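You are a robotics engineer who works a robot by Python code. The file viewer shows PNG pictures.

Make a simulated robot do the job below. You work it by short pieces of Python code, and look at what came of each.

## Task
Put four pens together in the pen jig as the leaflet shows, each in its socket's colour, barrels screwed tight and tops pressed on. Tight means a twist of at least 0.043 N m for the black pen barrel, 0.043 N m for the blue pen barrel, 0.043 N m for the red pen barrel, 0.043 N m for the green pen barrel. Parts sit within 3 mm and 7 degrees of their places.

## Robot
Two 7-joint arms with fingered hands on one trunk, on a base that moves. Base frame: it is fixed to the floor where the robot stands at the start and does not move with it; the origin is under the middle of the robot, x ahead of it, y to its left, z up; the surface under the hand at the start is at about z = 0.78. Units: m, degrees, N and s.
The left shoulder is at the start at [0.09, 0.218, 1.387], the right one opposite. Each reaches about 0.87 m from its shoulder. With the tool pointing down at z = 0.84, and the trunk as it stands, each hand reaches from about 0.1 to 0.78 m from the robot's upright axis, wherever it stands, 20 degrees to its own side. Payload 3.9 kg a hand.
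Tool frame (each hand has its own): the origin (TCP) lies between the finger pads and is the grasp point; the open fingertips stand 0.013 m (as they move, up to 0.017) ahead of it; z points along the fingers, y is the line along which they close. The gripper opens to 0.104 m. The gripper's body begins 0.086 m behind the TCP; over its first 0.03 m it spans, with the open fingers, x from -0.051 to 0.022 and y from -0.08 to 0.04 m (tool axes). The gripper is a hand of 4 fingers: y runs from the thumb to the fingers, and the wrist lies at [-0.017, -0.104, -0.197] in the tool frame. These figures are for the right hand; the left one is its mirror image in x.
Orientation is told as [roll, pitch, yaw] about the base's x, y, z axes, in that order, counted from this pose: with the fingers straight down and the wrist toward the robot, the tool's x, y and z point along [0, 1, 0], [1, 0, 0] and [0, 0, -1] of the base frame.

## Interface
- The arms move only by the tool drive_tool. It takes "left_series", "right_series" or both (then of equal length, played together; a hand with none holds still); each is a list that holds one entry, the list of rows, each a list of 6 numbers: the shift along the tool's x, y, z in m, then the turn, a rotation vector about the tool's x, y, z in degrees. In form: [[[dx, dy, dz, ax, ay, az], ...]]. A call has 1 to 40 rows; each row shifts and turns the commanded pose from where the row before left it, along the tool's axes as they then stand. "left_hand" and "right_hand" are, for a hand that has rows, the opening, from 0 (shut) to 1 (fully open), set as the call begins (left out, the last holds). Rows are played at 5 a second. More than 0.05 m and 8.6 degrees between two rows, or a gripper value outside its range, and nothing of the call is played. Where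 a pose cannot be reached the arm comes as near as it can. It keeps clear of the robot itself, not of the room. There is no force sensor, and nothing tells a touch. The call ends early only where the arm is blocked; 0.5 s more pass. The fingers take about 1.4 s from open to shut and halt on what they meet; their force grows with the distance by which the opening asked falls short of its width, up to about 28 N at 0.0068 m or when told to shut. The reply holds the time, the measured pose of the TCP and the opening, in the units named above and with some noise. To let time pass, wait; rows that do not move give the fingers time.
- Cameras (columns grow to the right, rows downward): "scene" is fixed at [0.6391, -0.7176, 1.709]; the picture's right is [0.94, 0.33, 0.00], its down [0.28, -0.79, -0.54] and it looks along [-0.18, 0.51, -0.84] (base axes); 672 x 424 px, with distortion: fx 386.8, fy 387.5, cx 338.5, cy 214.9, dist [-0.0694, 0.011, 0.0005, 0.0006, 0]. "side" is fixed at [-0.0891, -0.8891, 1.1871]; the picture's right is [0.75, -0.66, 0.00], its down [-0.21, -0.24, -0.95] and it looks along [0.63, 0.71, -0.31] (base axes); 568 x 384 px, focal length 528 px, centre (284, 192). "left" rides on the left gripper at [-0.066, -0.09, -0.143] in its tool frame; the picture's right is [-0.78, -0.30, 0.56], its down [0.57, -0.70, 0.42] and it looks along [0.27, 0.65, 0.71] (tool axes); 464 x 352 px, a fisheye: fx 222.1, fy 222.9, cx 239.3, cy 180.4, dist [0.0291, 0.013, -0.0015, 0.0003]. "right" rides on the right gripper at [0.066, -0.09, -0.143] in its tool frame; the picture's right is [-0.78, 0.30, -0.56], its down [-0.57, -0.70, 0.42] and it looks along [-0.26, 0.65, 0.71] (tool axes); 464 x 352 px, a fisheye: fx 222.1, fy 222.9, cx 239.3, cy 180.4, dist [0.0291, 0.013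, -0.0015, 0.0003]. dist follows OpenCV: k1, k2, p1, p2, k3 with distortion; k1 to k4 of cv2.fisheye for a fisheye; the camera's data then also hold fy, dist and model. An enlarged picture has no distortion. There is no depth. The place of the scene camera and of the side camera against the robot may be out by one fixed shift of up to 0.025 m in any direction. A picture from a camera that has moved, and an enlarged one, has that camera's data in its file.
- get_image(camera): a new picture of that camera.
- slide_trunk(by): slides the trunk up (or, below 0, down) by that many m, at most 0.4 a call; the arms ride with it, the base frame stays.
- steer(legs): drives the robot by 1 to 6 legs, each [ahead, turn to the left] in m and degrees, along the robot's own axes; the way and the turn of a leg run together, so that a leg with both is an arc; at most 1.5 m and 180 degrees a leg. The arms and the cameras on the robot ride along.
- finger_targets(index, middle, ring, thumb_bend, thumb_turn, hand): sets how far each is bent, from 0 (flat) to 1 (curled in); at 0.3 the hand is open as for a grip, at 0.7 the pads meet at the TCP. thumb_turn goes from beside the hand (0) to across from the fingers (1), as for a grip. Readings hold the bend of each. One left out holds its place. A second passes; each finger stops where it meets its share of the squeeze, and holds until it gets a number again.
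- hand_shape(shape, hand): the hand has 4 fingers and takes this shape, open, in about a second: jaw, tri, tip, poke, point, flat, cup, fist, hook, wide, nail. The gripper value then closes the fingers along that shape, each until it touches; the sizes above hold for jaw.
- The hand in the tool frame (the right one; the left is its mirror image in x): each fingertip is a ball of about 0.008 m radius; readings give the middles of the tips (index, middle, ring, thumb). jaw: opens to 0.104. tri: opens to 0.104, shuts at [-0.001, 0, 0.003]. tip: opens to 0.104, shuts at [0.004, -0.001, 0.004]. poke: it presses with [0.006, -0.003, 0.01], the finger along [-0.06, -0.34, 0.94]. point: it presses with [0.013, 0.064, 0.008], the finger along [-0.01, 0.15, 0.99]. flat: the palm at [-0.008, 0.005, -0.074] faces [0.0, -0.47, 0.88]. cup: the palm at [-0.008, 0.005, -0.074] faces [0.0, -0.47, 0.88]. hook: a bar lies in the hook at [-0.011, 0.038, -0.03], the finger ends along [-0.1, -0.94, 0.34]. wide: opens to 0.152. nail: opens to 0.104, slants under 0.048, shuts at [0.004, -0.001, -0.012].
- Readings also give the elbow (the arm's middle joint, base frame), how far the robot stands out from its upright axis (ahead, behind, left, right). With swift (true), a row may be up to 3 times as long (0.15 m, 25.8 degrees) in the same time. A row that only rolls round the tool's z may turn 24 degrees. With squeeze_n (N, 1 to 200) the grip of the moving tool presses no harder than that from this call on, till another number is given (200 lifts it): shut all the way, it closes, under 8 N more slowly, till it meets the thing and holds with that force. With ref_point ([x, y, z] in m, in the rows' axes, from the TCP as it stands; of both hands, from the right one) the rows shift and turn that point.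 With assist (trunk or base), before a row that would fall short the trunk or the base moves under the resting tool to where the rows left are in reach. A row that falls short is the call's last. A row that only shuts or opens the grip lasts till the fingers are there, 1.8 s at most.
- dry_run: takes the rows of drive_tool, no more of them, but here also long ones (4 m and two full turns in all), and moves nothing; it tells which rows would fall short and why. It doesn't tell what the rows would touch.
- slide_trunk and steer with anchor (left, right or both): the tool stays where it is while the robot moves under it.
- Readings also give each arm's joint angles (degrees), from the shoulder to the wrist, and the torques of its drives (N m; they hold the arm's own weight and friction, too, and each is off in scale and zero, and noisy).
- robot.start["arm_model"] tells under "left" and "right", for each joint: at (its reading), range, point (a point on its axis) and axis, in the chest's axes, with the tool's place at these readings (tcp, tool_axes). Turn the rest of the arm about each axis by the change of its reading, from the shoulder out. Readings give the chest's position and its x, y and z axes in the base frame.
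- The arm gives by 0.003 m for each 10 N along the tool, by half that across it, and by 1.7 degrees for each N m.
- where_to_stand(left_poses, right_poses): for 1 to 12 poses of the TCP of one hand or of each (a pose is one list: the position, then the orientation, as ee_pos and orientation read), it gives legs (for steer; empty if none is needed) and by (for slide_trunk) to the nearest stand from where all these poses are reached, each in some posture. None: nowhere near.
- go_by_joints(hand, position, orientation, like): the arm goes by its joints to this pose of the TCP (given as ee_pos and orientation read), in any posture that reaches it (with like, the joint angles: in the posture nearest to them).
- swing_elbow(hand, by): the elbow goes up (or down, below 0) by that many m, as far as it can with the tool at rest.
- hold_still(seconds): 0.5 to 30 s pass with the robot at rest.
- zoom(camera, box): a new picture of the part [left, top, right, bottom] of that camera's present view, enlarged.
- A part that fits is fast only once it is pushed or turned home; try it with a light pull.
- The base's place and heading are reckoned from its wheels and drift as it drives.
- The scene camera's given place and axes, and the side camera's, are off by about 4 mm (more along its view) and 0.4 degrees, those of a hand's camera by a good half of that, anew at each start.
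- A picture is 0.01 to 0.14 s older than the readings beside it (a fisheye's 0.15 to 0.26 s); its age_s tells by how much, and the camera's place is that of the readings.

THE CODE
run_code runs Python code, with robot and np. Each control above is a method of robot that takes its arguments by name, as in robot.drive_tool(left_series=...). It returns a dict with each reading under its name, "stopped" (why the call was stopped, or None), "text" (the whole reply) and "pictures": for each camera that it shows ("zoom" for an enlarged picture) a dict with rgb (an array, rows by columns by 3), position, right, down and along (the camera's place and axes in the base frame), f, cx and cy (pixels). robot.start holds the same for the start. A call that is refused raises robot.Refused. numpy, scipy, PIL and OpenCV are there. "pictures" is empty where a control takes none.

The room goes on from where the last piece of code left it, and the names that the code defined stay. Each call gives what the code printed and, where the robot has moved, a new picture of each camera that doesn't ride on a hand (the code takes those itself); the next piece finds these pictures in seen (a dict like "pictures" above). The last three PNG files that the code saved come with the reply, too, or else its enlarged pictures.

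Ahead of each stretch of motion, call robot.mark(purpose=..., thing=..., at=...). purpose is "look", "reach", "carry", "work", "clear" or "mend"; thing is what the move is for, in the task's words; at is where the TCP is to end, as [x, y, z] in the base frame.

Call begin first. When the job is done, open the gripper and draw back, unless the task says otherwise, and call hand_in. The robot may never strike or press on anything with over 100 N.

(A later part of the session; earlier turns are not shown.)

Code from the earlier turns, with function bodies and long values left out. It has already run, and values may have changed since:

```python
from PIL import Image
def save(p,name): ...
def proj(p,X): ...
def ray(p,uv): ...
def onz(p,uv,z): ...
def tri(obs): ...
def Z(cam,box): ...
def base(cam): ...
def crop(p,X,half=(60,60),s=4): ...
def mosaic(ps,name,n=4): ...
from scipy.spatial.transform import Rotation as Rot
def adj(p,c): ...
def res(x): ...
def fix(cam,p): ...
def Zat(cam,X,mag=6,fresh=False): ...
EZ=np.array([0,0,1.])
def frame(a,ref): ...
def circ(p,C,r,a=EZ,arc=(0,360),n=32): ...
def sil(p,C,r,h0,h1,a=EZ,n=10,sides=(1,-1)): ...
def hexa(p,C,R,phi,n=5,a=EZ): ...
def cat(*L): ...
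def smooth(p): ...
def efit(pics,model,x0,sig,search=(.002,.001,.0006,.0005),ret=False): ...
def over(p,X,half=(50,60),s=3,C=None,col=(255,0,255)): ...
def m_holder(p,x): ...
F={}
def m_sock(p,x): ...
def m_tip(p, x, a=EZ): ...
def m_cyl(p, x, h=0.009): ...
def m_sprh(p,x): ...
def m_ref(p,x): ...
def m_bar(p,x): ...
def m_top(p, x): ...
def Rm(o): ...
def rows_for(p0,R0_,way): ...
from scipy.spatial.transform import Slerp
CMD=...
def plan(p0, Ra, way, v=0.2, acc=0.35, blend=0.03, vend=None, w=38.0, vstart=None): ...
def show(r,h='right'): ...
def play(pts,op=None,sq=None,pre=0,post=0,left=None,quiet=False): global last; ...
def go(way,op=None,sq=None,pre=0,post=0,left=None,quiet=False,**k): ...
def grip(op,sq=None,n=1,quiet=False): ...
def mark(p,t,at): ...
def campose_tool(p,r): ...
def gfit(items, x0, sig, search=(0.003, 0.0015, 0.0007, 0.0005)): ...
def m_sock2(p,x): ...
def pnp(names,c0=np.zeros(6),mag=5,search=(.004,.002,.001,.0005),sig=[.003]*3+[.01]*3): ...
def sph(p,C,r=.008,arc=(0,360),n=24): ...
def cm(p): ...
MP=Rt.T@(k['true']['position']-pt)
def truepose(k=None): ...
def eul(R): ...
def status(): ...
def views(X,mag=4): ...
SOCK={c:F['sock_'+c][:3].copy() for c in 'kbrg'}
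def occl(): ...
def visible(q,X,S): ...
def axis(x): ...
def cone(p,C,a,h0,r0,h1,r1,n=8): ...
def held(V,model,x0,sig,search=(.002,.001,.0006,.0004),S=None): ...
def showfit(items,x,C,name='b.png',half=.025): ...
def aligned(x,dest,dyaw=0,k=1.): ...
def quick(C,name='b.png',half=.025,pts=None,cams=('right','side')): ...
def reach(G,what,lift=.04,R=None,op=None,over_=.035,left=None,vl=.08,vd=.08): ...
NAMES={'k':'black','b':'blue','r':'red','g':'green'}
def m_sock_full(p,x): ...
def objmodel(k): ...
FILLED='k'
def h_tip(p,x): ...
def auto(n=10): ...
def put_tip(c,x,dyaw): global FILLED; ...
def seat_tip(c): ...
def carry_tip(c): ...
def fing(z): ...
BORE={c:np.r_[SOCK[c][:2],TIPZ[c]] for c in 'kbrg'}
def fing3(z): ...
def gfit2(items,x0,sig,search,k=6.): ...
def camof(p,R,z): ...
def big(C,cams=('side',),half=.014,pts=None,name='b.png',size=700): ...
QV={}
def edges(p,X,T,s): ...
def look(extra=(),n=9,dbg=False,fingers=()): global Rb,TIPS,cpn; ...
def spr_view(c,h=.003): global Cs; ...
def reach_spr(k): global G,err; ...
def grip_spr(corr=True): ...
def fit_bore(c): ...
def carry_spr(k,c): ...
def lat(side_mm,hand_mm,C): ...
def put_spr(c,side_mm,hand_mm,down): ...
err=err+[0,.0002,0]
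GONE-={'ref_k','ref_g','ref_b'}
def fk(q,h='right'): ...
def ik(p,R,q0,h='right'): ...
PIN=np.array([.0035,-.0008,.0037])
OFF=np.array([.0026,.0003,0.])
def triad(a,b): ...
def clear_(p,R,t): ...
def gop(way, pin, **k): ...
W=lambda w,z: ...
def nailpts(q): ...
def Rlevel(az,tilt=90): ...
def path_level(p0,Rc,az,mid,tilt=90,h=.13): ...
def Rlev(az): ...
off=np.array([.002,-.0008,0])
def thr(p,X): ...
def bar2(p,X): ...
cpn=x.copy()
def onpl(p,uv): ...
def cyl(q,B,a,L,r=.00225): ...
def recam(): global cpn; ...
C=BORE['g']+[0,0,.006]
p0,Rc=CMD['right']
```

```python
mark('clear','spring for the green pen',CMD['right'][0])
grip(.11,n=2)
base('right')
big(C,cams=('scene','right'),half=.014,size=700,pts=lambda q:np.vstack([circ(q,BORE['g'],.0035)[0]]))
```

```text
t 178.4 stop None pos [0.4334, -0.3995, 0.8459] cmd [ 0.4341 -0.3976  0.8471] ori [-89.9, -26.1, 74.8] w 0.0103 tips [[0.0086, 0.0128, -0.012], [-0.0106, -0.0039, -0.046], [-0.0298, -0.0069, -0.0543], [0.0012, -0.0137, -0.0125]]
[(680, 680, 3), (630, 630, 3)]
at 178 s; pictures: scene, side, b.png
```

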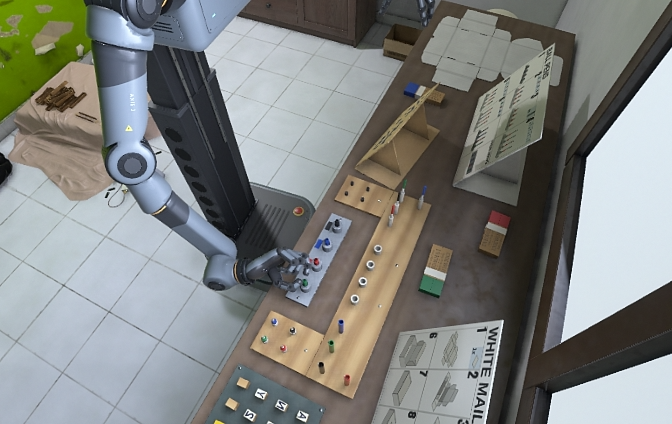

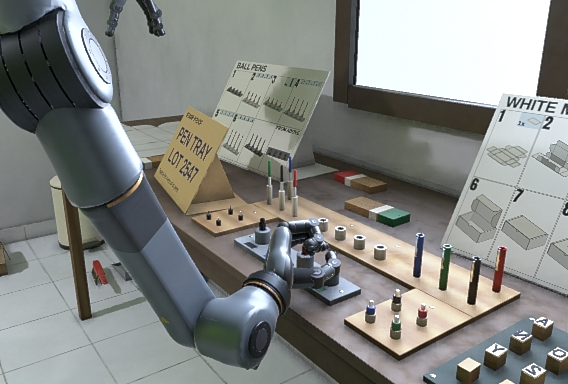

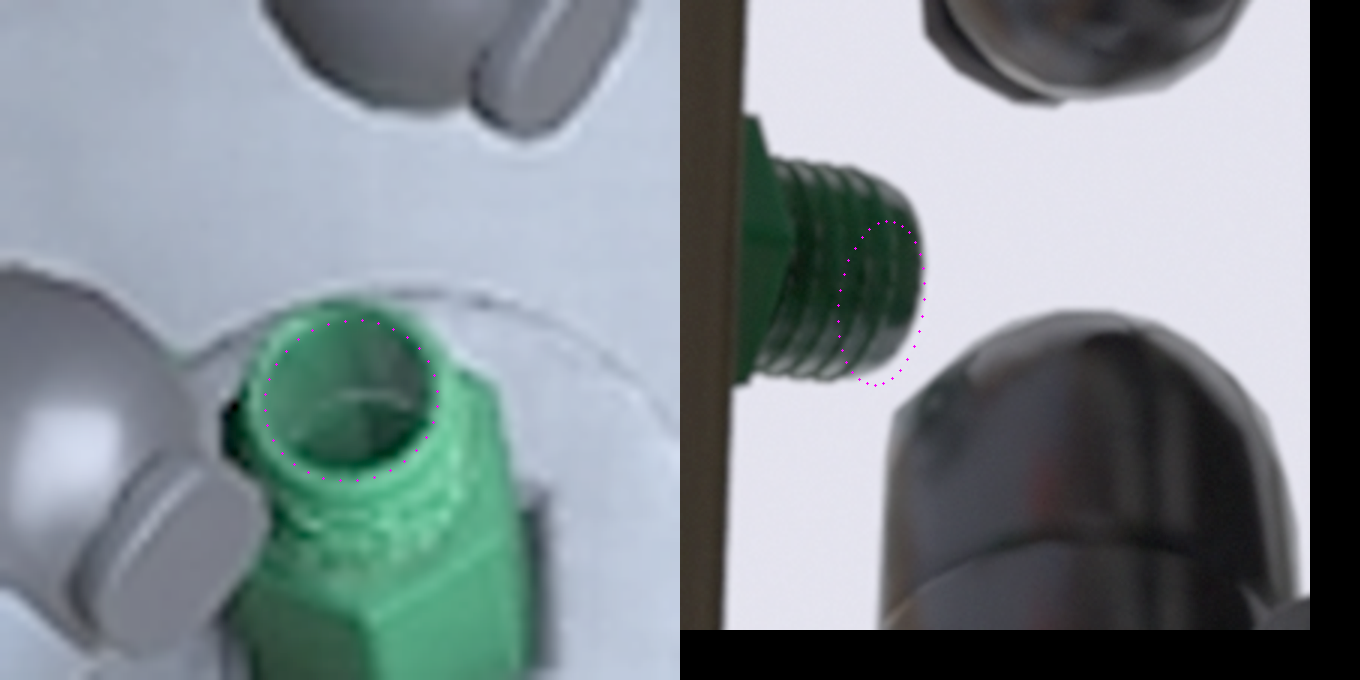

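```python
p0,Rc=CMD['right']
mark('clear','spring for the green pen',p0+[-.005,0,.11])
go([(p0+[-.002,-.001,.02],Rc,.06),(p0+[-.005,0,.11],Rlev(-15),.15)],blend=.01)
last=robot.hand_shape(shape='tip',hand='right')
print(OFF,off,PIN,GONE,FILLED)
RY=Rm([0,0,25])
G=np.array([*F['ref_r'][:2],.8868-.010]);tgt=G-RY@PIN-OFF
p0,Rc=CMD['right']
Rmid=Slerp([0,1],Rot.from_matrix([Rc,RY]))(.45).as_matrix()
pts=plan(p0,Rc,[(np.array([.48,-.31,1.0]),Rmid),(tgt+[0,0,.06],RY),(tgt,RY,.06)],blend=.04,v=.2)
d=robot.dry_run(right_series=[rows_for(p0,Rc,pts)]);print(len(pts),d['text'])
for p,R in pts[::2]:print(p.round(3),(p+R@MP).round(3),(p+R@[-.017,-.104,-.197]).round(3))
mosaic([Zat('scene',SOCK['g'],6),Zat('side',SOCK['g'],5)],'b.png',2)
```

```text
t 180.2 stop None pos [0.4301, -0.3985, 0.9557] cmd [ 0.4291 -0.3976  0.9571] ori [-89.9, -13.9, 75.2] w 0.0103 tips [[0.0086, 0.0128, -0.012], [-0.0106, -0.0039, -0.046], [-0.0298, -0.0069, -0.0543], [0.0012, -0.0137, -0.0125]]
[0.0026 0.0003 0.    ] [ 0.002  -0.0008  0.    ] [ 0.0035 -0.0008  0.0037] set() kbrg
21 every row is in reach
right fingertips at the last pose, as now bent (base frame): [[0.627, -0.122, 0.875], [0.583, -0.169, 0.925], [0.587, -0.188, 0.933], [0.527, -0.183, 0.878]]
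[ 0.431 -0.395  0.958] [ 0.275 -0.426  0.875] [ 0.213 -0.444  0.953]
[ 0.442 -0.375  0.968] [ 0.275 -0.392  0.904] [ 0.223 -0.414  0.989]
[ 0.459 -0.346  0.983] [ 0.282 -0.343  0.953] [ 0.246 -0.373  1.043]
[ 0.477 -0.315  0.996] [ 0.298 -0.298  1.004] [ 0.278 -0.338  1.095]
[ 0.502 -0.276  0.987] [ 0.331 -0.249  1.034] [ 0.325 -0.3    1.121]
[ 0.53  -0.234  0.97 ] [ 0.374 -0.203  1.055] [ 0.382 -0.265  1.134]
[ 0.558 -0.191  0.954] [ 0.425 -0.163  1.072] [ 0.442 -0.236  1.14 ]
[ 0.576 -0.164  0.935] [ 0.464 -0.141  1.074] [ 0.487 -0.222  1.132]
[ 0.579 -0.158  0.919] [ 0.469 -0.136  1.06 ] [ 0.492 -0.217  1.116]
[ 0.58  -0.157  0.898] [ 0.47  -0.135  1.039] [ 0.493 -0.216  1.095]
[ 0.58  -0.157  0.881] [ 0.47  -0.135  1.021] [ 0.493 -0.216  1.078]
at 182 s; pictures: scene, side, b.png
```

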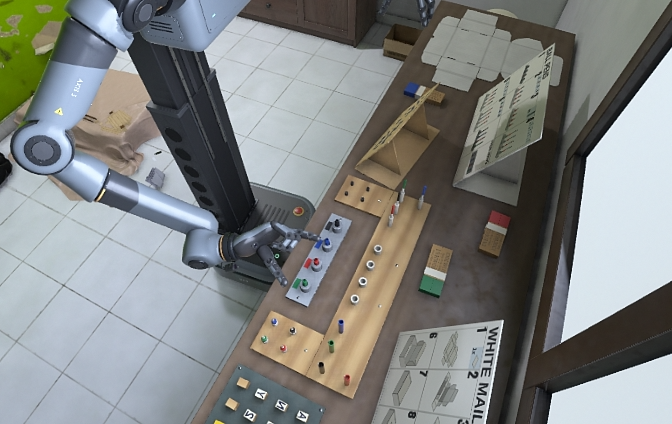

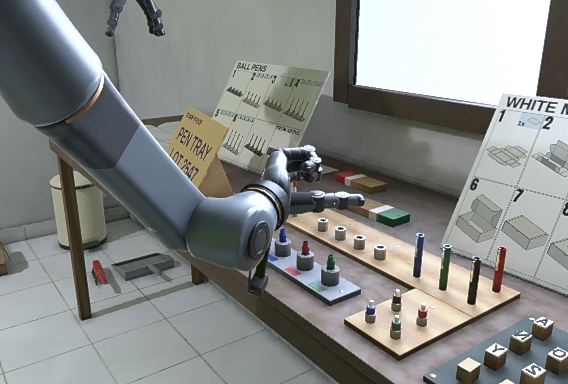

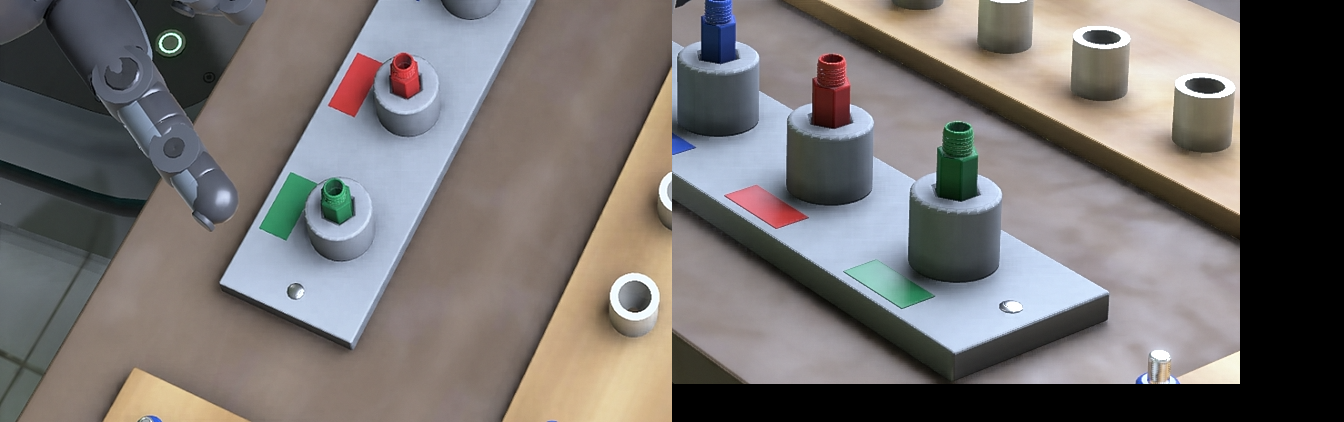

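```python
for c in 'g':fit_bore(c)
pts=plan(p0,Rc,[(np.array([.49,-.30,.972]),Rmid),(tgt+[0,0,.055],RY),(tgt,RY,.06)],blend=.04,v=.2)
mark('reach','red refill',tgt)
play(pts,op=.17,post=1)
GONE|={'ref_r'}
def ref_view(c):
    global err
    items=look(fingers=(0,3));p,R=status();err=p+R@PIN-G;print('err',err,R.T@err)
    big(G,cams=('right','side'),half=.025,size=640,pts=lambda z:np.vstack([fing(z),sil(z,F['ref_'+c][:3],.0028,-.035,0)[0]]))
ref_view('r')
```

```text
bore g [-0.0001 -0.0003  0.8351] 0.10759793795292433
t 188.5 stop None pos [0.5791, -0.1562, 0.8787] cmd [ 0.5803 -0.1566  0.8805] ori [0.2, 0.0, 25.3] w 0.0191 tips [[0.008, 0.0163, 0.0037], [-0.0106, -0.0039, -0.046], [-0.0298, -0.0069, -0.0543], [0.0001, -0.0169, 0.0027]]
pnp ['ref_k', 'ref_g', 'spr4', 'spr2', 'spr3', 'ref_b', 'spr1', 'hold_r'] q 0.073 tips [[0.0082, 0.0164, 0.0036], [0.0002, -0.0169, 0.0027]]
true [ 0.5807 -0.1561  0.8787] true-cmd [ 0.0003  0.0005 -0.0018] true-read [ 0.0016  0.0001 -0.    ] eul [-0.0852  0.0843 25.2934] pinch [ 0.5786 -0.1524  0.8756]
err [-0.0023  0.0002 -0.0018] [ 0.0012 -0.002   0.0018]
[(720, 720, 3), (600, 600, 3)]
at 189 s; pictures: scene, side, b.png
```

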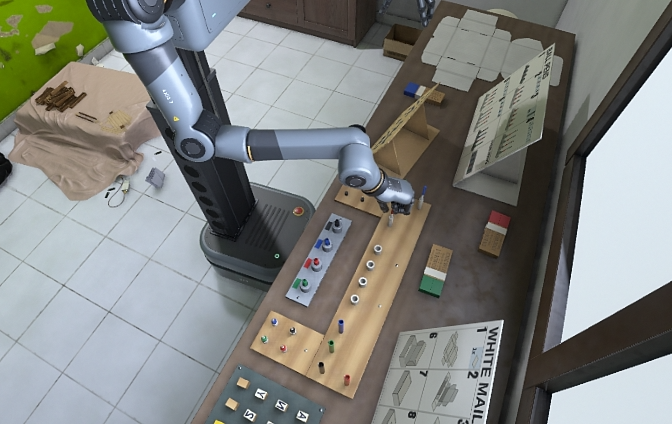

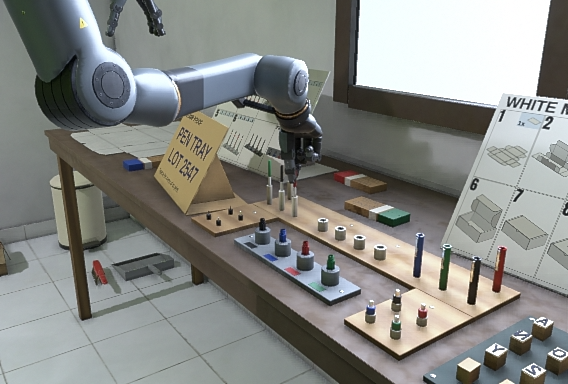

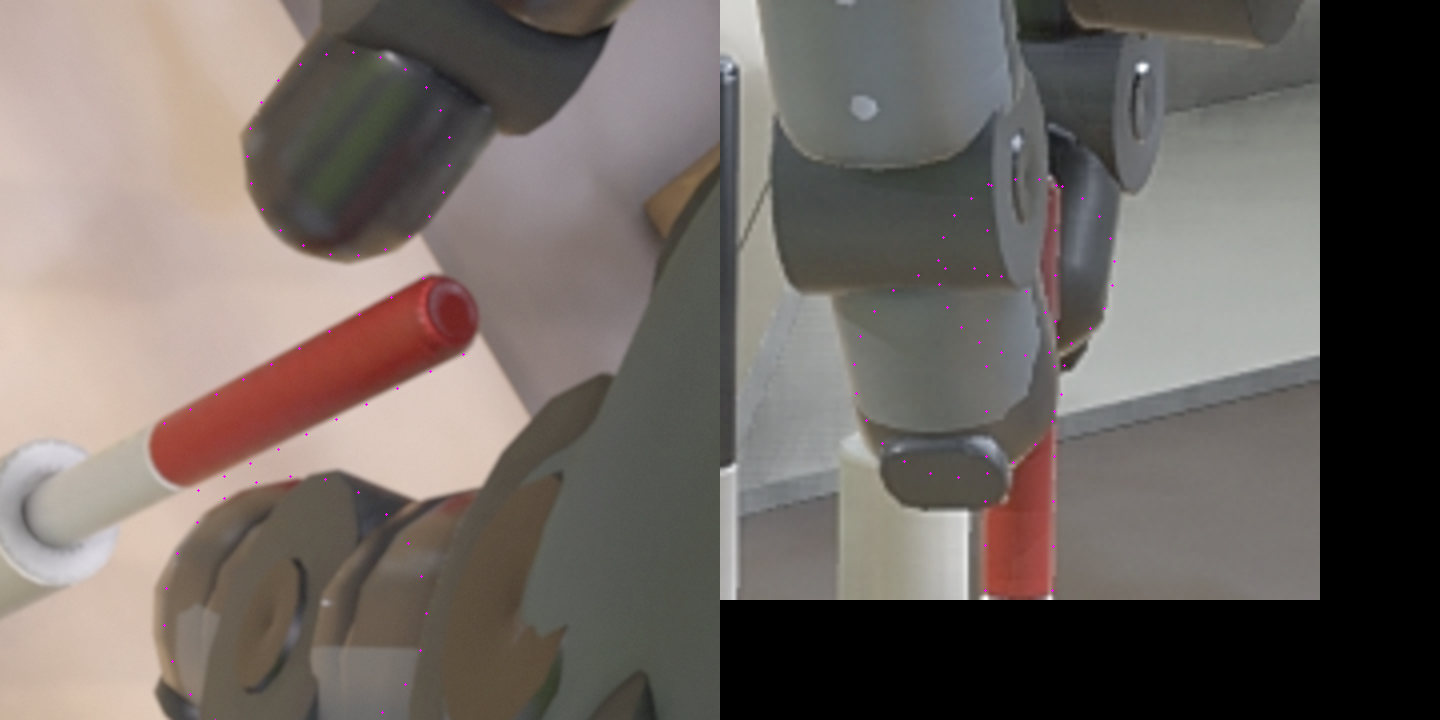

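```python
go([(CMD['right'][0]-err*[1,1,.6],RY,.015)],post=1)
GONE-={'ref_r'}
def ref_view(c):
    global err
    items=look(['ref_'+c],fingers=(0,3));p,R=status();err=p+R@PIN-G;e=R.T@err;print('err',err,'cross',e@[np.cos(.349),-np.sin(.349),0],'along',e@[np.sin(.349),np.cos(.349),0])
    big(G,cams=('right','side'),half=.025,size=640,pts=lambda z:np.vstack([fing(z),sil(z,F['ref_'+c][:3],.0028,-.035,0)[0]]))
ref_view('r')
```

```text
t 189.2 stop None pos [0.5823, -0.1567, 0.8796] cmd [ 0.5826 -0.1568  0.8816] ori [0.2, 0.0, 25.2] w 0.0191 tips [[0.008, 0.0163, 0.0037], [-0.0106, -0.0039, -0.046], [-0.0298, -0.0069, -0.0543], [0.0001, -0.0169, 0.0027]]
pnp ['ref_r', 'ref_k', 'ref_g', 'spr4', 'spr2', 'ref_b', 'spr3', 'spr1', 'hold_r'] q 0.085 tips [[0.0082, 0.0164, 0.0036], [0.0002, -0.0169, 0.0027]]
true [ 0.583  -0.1569  0.8794] true-cmd [ 0.0004 -0.     -0.0022] true-read [ 0.0007 -0.0002 -0.0002] eul [-0.115   0.0371 25.1716] pinch [ 0.581  -0.1532  0.8762]
err [ 0.0001 -0.0005 -0.0012] cross -0.00044780284594028757 along -0.00030765725033241596
[(716, 716, 3), (600, 600, 3)]
at 189 s; pictures: scene, side, b.png
```

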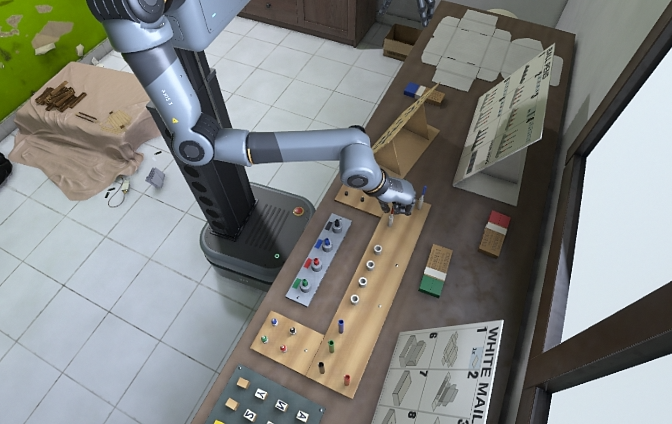

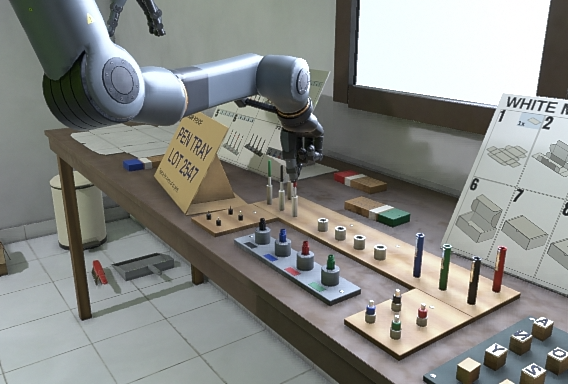

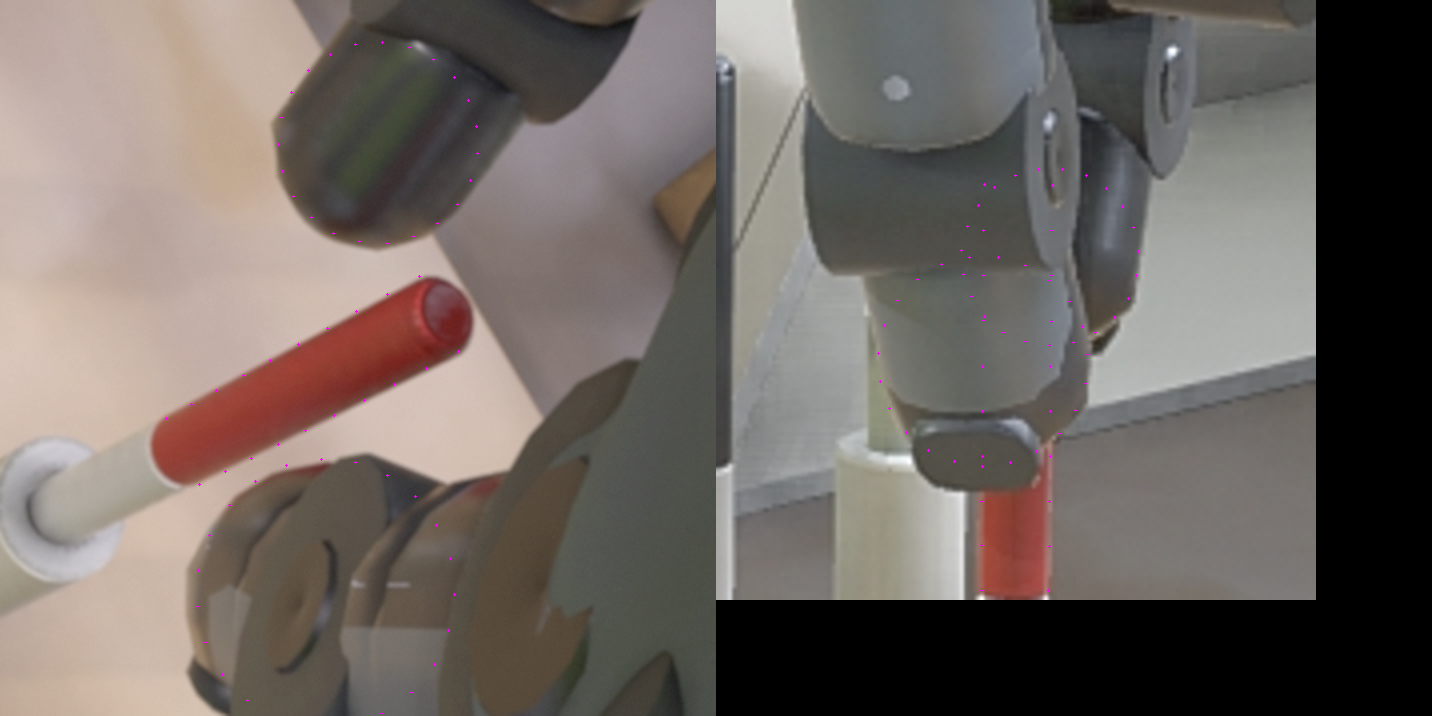

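```python
r=grip(.022,sq=3,n=6);print(r['right_bend'])
GONE|={'ref_r'}
look(fingers=(0,3));status()
big(G-[0,0,.01],cams=('right','side'),half=.03,size=640,pts=lambda z:np.vstack([fing(z),sil(z,F['ref_r'][:3],.0028,-.055,0)[0]]))
```

```text
t 191.4 stop None pos [0.5824, -0.1563, 0.8798] cmd [ 0.5826 -0.1568  0.8816] ori [0.3, 0.0, 25.2] w 0.0033 tips [[0.0061, 0.0075, 0.0037], [-0.0115, -0.0038, -0.0508], [-0.0304, -0.0058, -0.0594], [0.0001, -0.0106, 0.002]]
[0.7, 0.96, 0.99, 0.68, 1.0]
pnp ['ref_k', 'ref_g', 'spr4', 'spr2', 'ref_b', 'spr3', 'spr1', 'hold_r'] q 0.083 tips [[0.0063, 0.0074, 0.0038], [-0.0, -0.0106, 0.002]]
true [ 0.5841 -0.1568  0.8798] true-cmd [ 0.0015  0.0001 -0.0018] true-read [ 0.0017 -0.0005 -0.    ] eul [ 0.053   0.0946 25.2947] pinch [ 0.5813 -0.1546  0.8768]
[(832, 832, 3), (720, 720, 3)]
at 191 s; pictures: scene, side, b.png
```

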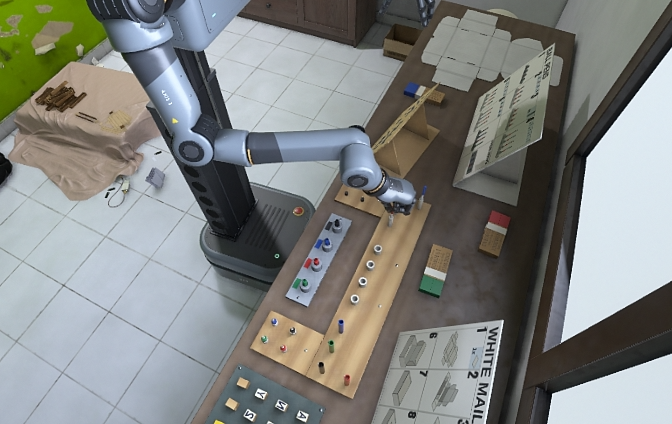

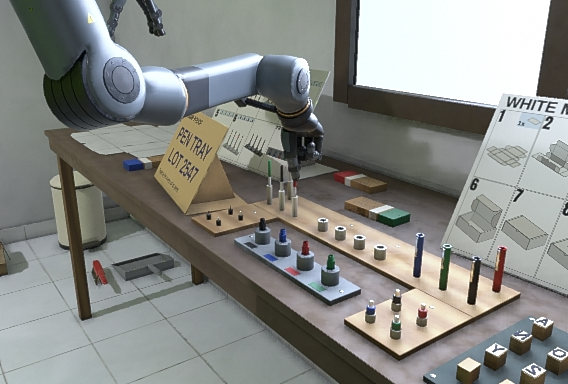

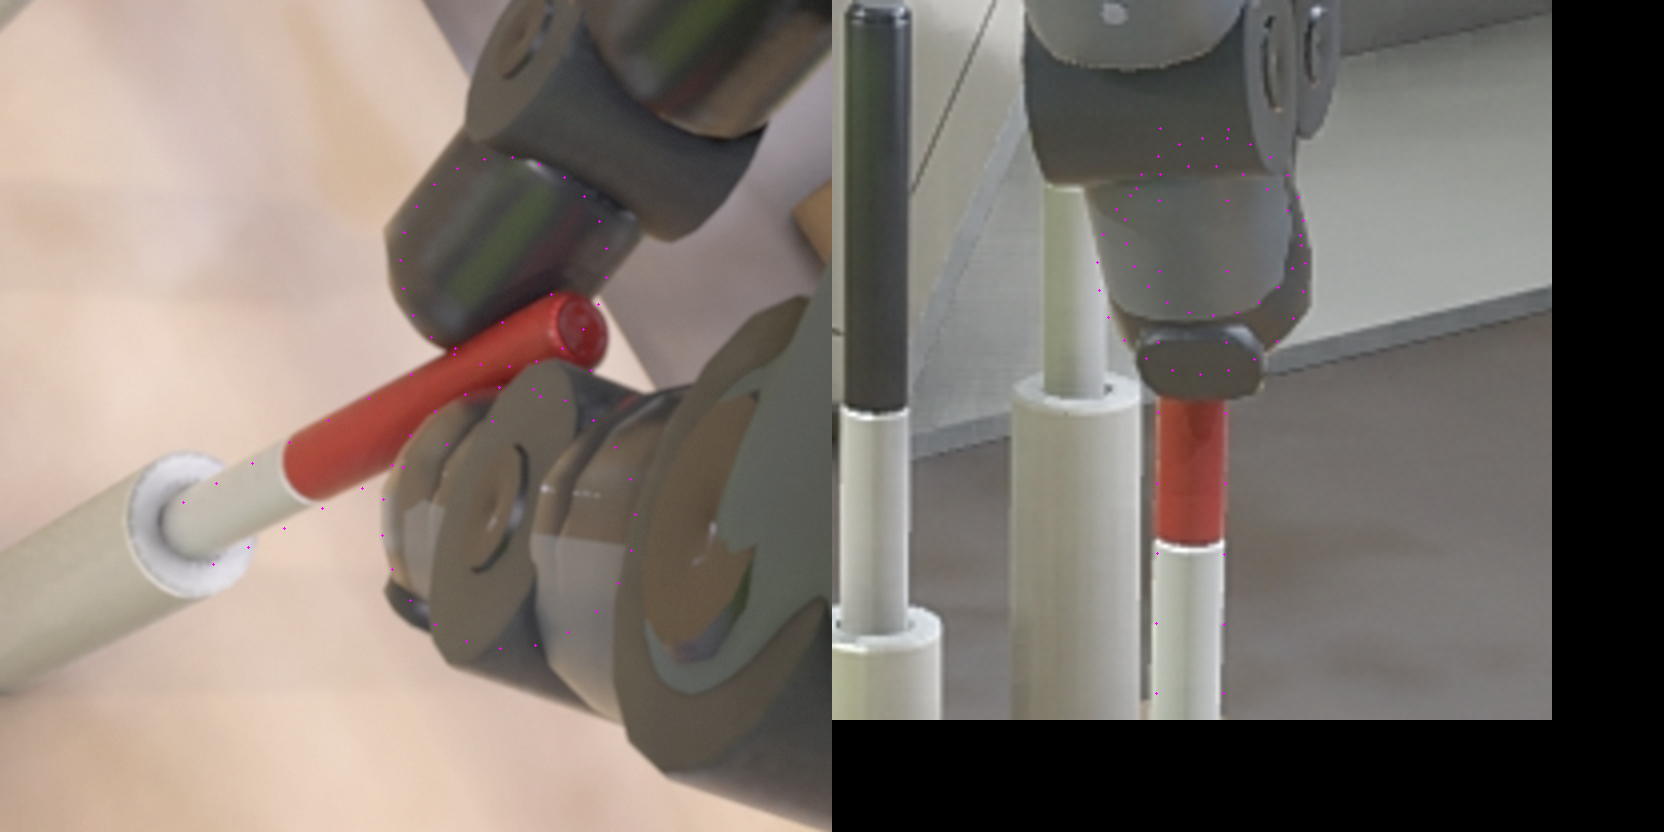

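```python
def carry_ref(c,dz=.060,via=None):
    p0=CMD['right'][0].copy();tgt=p0+np.r_[BORE[c][:2]-F['ref_'+c][:2],dz]
    mark('carry',NAMES[c]+' refill',tgt-[0,0,.04])
    way=[(p0+[0,0,.045],RY,.05),(p0+[0,0,dz+.012],RY,.08)]+([(np.r_[via,p0[2]+dz+.012],RY)] if via is not None else [])+[(tgt+[0,0,.010],RY),(tgt,RY,.05)]
    return go(way,blend=.015,v=.15,acc=.25,post=1)
carry_ref('r')
look(['sock_r'],fingers=(0,3));p,R=status()
C=BORE['r']+[0,0,.05]
big(C,cams=('right','side','scene'),half=.065,size=560,pts=lambda q:np.vstack([circ(q,BORE['r'],.0035)[0],BORE['r']+np.outer(np.arange(0,.11,.005),EZ)]))
```

```text
t 195.4 stop None pos [0.4417, -0.3396, 0.9398] cmd [ 0.4399 -0.3393  0.9416] ori [0.4, 0.0, 25.4] w 0.0053 tips [[0.0061, 0.0075, 0.0037], [-0.0111, -0.0043, -0.052], [-0.0304, -0.0058, -0.0594], [0.0001, -0.0106, 0.002]]
pnp ['sock_r', 'sock_b', 'sock_g', 'sock_k', 'hold_r', 'spr2', 'bar_g', 'ref_k', 'spr4'] q 0.093 tips [[0.0063, 0.0074, 0.0039], [0.0001, -0.0106, 0.002]]
true [ 0.4431 -0.3421  0.9414] true-cmd [ 0.0032 -0.0028 -0.0002] true-read [ 0.0014 -0.0025  0.0016] eul [ 0.1954  0.1012 25.3157] pinch [ 0.4402 -0.3399  0.9385]
[(750, 750, 3), (498, 498, 3), (652, 652, 3)]
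at 195 s; pictures: scene, side
```

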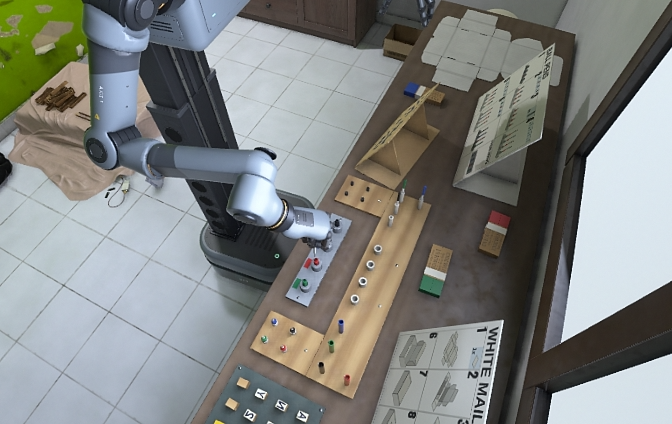

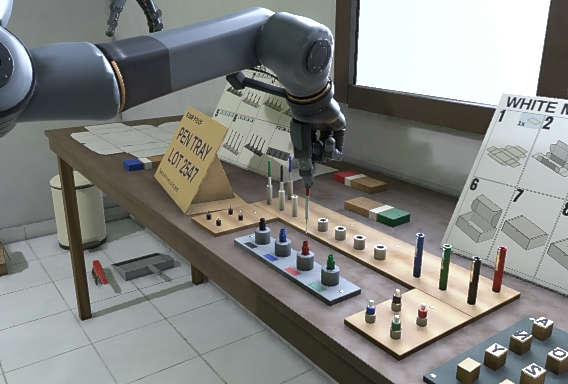

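```python
def mosaic(ps,name,n=4):
    ims=[p['rgb'] if isinstance(p,dict) else p for p in ps];rows=[]
    for i in range(0,len(ims),n):
        g=ims[i:i+n];h=max(k.shape[0] for k in g)
        rows.append(np.hstack([np.pad(k,((0,h-k.shape[0]),(0,0),(0,0))) for k in g]))
    w=max(r.shape[1] for r in rows);im=Image.fromarray(np.vstack([np.pad(r,((0,0),(0,w-r.shape[1]),(0,0))) for r in rows]))
    if w>1900: print('scaled',1900/w);im=im.resize((1900,int(im.height*1900/w)),Image.LANCZOS)
    im.save(name)
z1=adj(Zat('right',C,2.5),cpn);z2=Zat('side',C,4);z3=Zat('scene',C,6)
mosaic([z1,z2,z3],'a.png',3)
big(BORE['r']+[0,0,.018],cams=('right','side','scene'),half=.025,size=600,pts=lambda q:np.vstack([circ(q,BORE['r'],.0035)[0],BORE['r']+np.outer(np.arange(0,.05,.005),EZ)]))
```

```text
[(504, 504, 3), (564, 564, 3), (600, 600, 3)]
at 195 s; pictures: a.png, b.png
```

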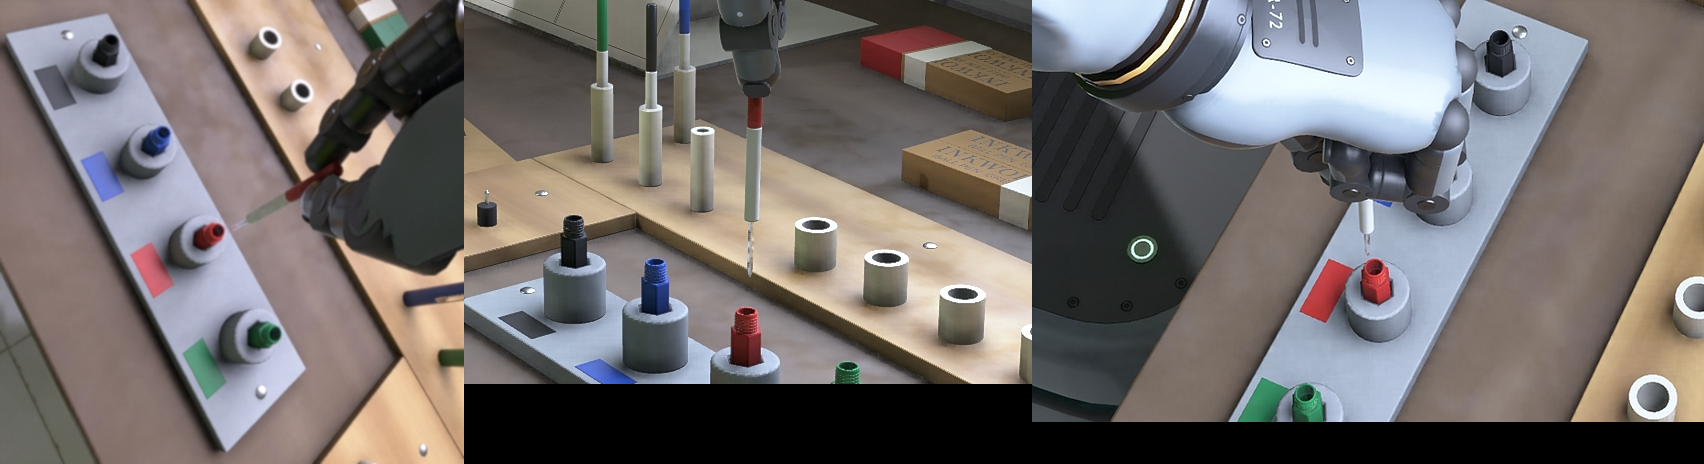

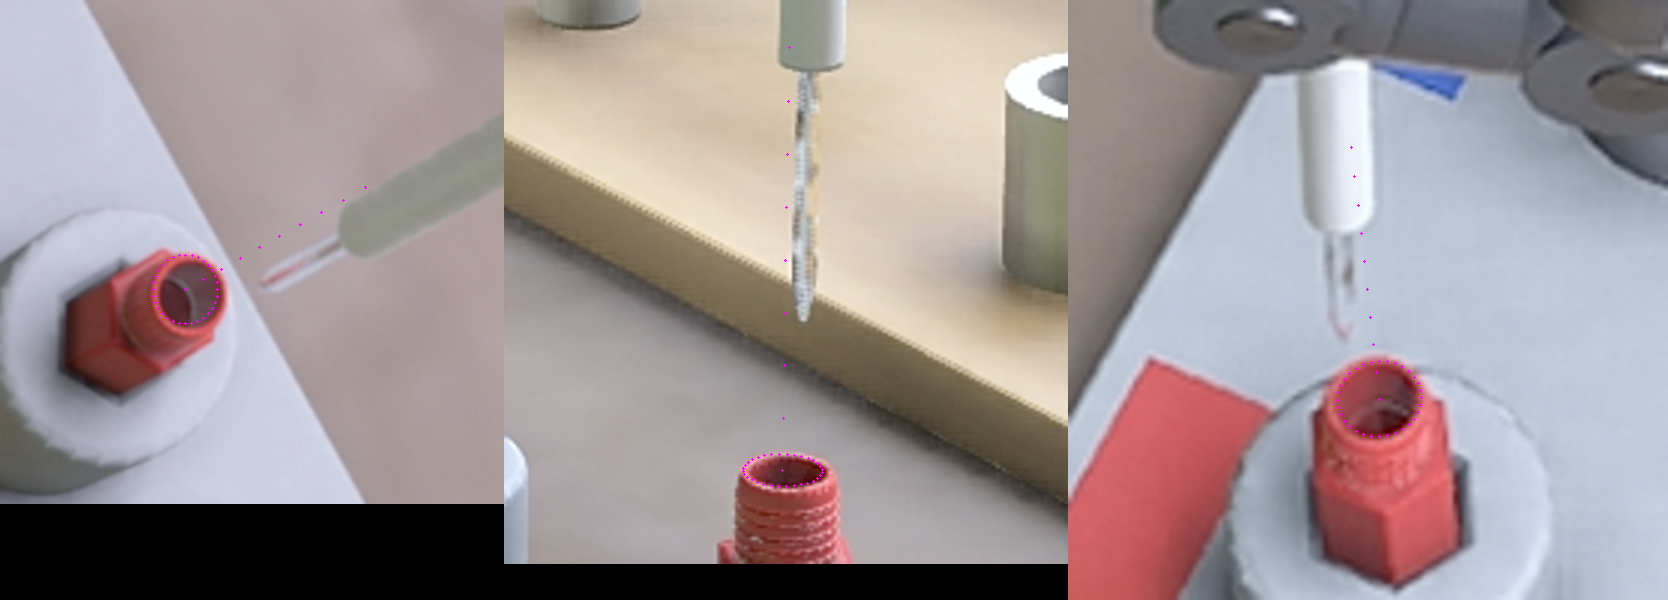

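```python
def m_refh(p,x,top=.036):
    a=axis(x);C=x[:3]
    return cat(sil(p,C,.0028,.002,top,a,n=16),circ(p,C,.0027,a,arc=(-60,60),n=8))
def fit_ref(x0,c,h=(.036,.05,.016),search=(.003,.0015,.0007,.0005),show=True,cams=('right','side','scene')):
    x0=np.array(x0,float);items=[]
    for cam,top in zip(('right','side','scene'),h):
        if cam not in cams:continue
        Cc=x0[:3]+[0,0,.012]
        z=adj(Zat('right',Cc,4),cpn) if cam=='right' else Zat(cam,Cc,6)
        items.append((z,lambda p,x,top=top:(p,)+m_refh(p,x,top)))
    x,q=gfit2(items,x0,[.003]*3+[.04]*2,search,k=2.)
    pt=x[:3]-axis(x)*.024
    print('q',round(q,3),'shoulder',((x[:3]-BORE[c])*1e3).round(1),'point',((pt-BORE[c])*1e3).round(1),'tilt',np.degrees(x[3:]).round(1))
    if show:
        ims=[]
        for p,fn in items:
            Cc=x[:3]+[0,0,-.002];sc=p['f']/((Cc-p['position'])@p['along']);hh=int(.04*sc);s=max(1,int(round(300/hh)))
            ims.append(over(p,np.vstack([fn(p,x)[1],pt,circ(p,BORE[c],.0035,n=16)[0]]),(hh,hh),s,C=Cc))
        mosaic(ims,'b.png',3)
    return x
S0,e=tri([(QV['right'],(362,230)),(QV['side'],(812-504,62)),(QV['scene'],(1338-1068,205))]);print(S0-BORE['r'],e)
Pt,e=tri([(QV['right'],(261,286)),(QV['side'],(803-504,321)),(QV['scene'],(1343-1068,342))]);print(Pt-BORE['r'],e)
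x=fit_ref([*S0,0,0],'r')
```

```text
[-0.0002 -0.0031  0.0399] [0.00019589849249465152, 0.00022134776061005453, 0.0002778731992689518]
[-0.0008 -0.0033  0.0159] [0.0005128413978311104, 0.00033990070124017527, 0.00029343815434301654]
q 0.1 shoulder [-0.2 -2.9 39.6] point [-0.9 -3.  15.6] tilt [1.5 0.2]
at 195 s; pictures: b.png
```

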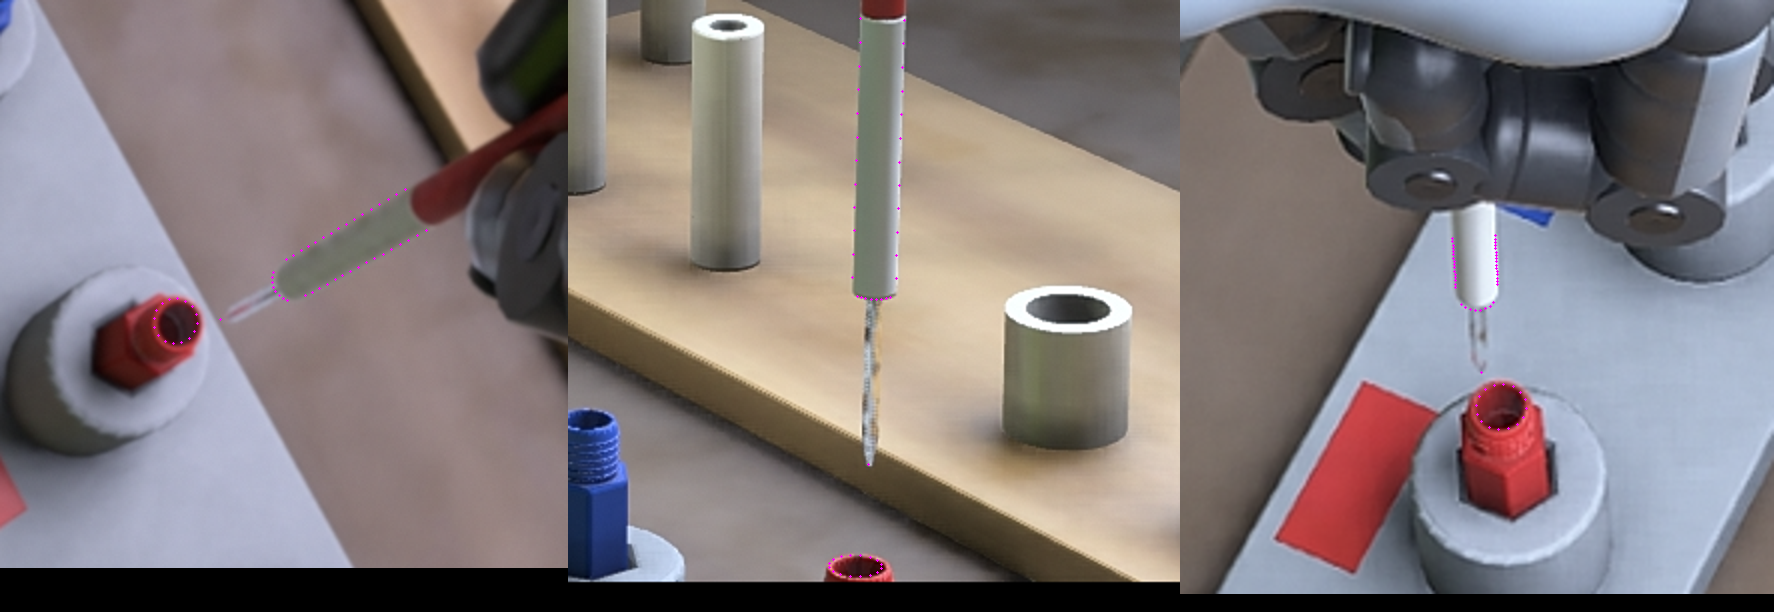

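```python
def ref_to(x,c,h,k=1.,v=.03):
    tg,Rn=aligned(x,BORE[c]+[0,0,h],k=k);p0=CMD['right'][0]
    mid=tg.copy();mid[2]=p0[2]+.45*(tg[2]-p0[2])
    go([(mid,Rn,v),(tg,Rn,v)],blend=.004,post=1)
    look(['sock_'+c],fingers=(0,3));status()
    return fit_ref([*(BORE[c]+[0,0,h]),x[3]*(1-k),x[4]*(1-k)],c)
x=ref_to(x,'r',.022)
```

```text
t 196.5 stop None pos [0.4401, -0.3372, 0.9229] cmd [ 0.4384 -0.3366  0.9241] ori [-0.2, -1.2, 25.2] w 0.0053 tips [[0.0061, 0.0075, 0.0037], [-0.0111, -0.0043, -0.052], [-0.0304, -0.0058, -0.0594], [0.0001, -0.0106, 0.002]]
pnp ['sock_r', 'sock_b', 'sock_g', 'sock_k', 'hold_r', 'spr2', 'bar_g', 'spr4', 'ref_k'] q 0.11 tips [[0.0063, 0.0074, 0.0038], [0.0001, -0.0106, 0.002]]
true [ 0.4418 -0.338   0.924 ] true-cmd [ 0.0034 -0.0014 -0.0001] true-read [ 0.0017 -0.0008  0.0011] eul [-0.3031 -1.1784 25.2427] pinch [ 0.4391 -0.3357  0.9211]
q 0.108 shoulder [ 0.1  0.8 21.7] point [-0.2  0.7 -2.3] tilt [0.8 0.3]
at 197 s; pictures: scene, side, b.png
```

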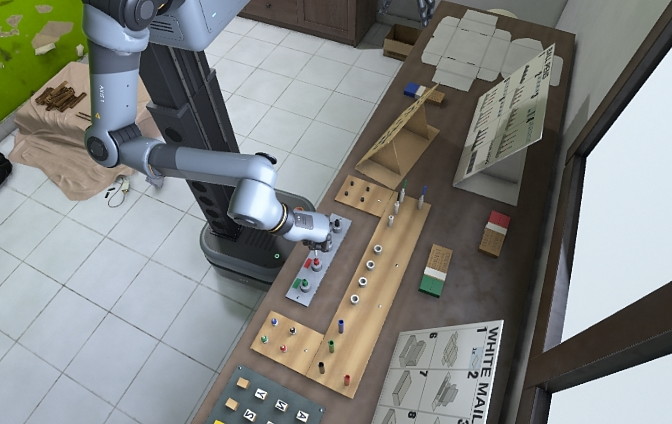

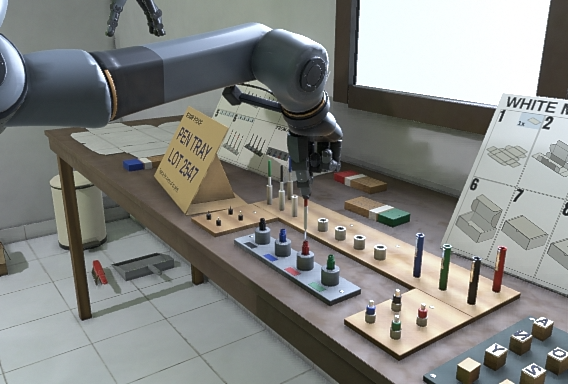

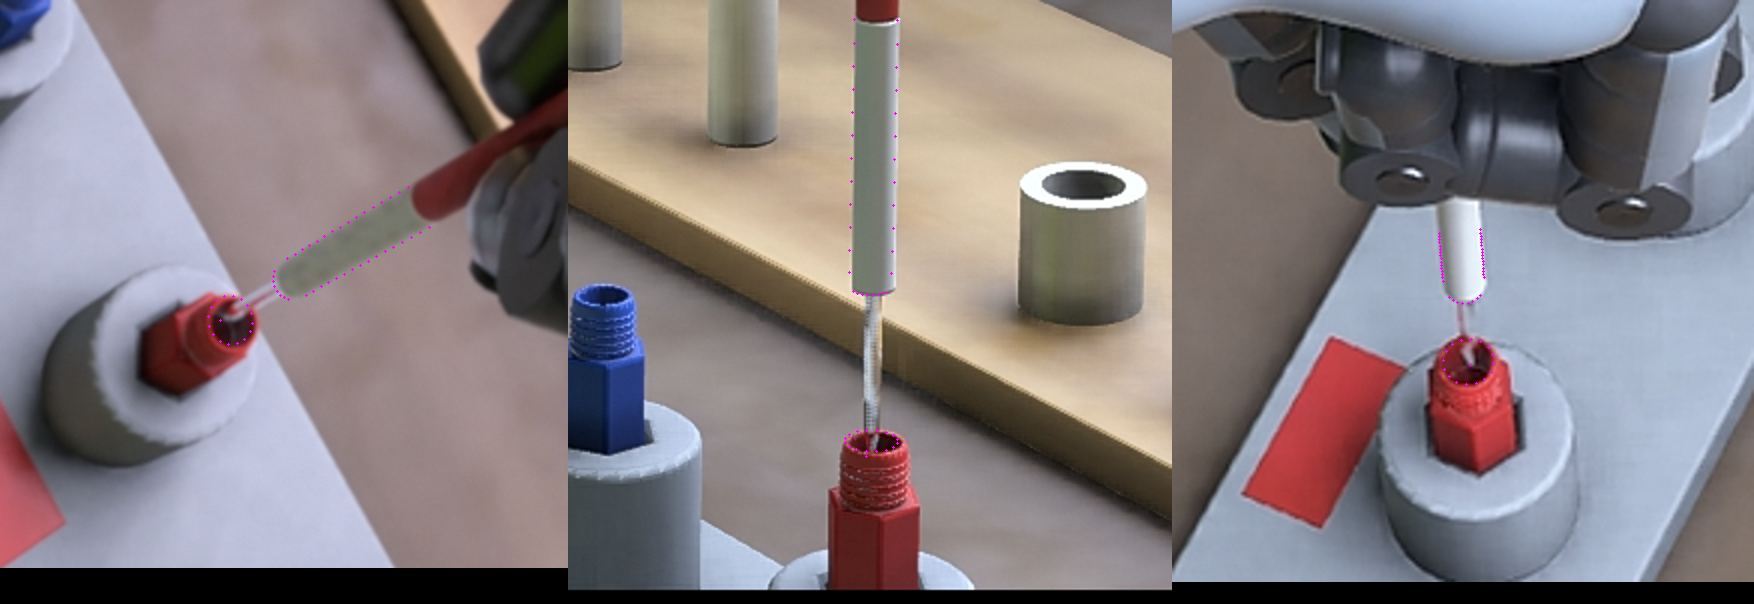

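```python
x=ref_to(x,'r',.003,k=.5,v=.02)
```

```text
t 197.8 stop None pos [0.4382, -0.3387, 0.9033] cmd [ 0.4378 -0.3376  0.9054] ori [-0.2, -1.7, 25.2] w 0.0049 tips [[0.0061, 0.0075, 0.0037], [-0.0111, -0.0043, -0.052], [-0.0304, -0.0058, -0.0594], [0.0001, -0.0106, 0.002]]
pnp ['sock_r', 'sock_b', 'sock_g', 'sock_k', 'hold_r', 'spr2', 'bar_g', 'spr4', 'ref_k'] q 0.102 tips [[0.0062, 0.0073, 0.0038], [-0.0001, -0.0105, 0.0021]]
true [ 0.4403 -0.3398  0.9026] true-cmd [ 0.0025 -0.0022 -0.0028] true-read [ 0.0021 -0.0011 -0.0007] eul [-0.3157 -1.6197 25.2146] pinch [ 0.4376 -0.3377  0.8996]
q 0.069 shoulder [-1.  -1.2  1.3] point [ -1.1  -1.4 -22.7] tilt [0.4 0.6]
at 198 s; pictures: scene, side, b.png
```

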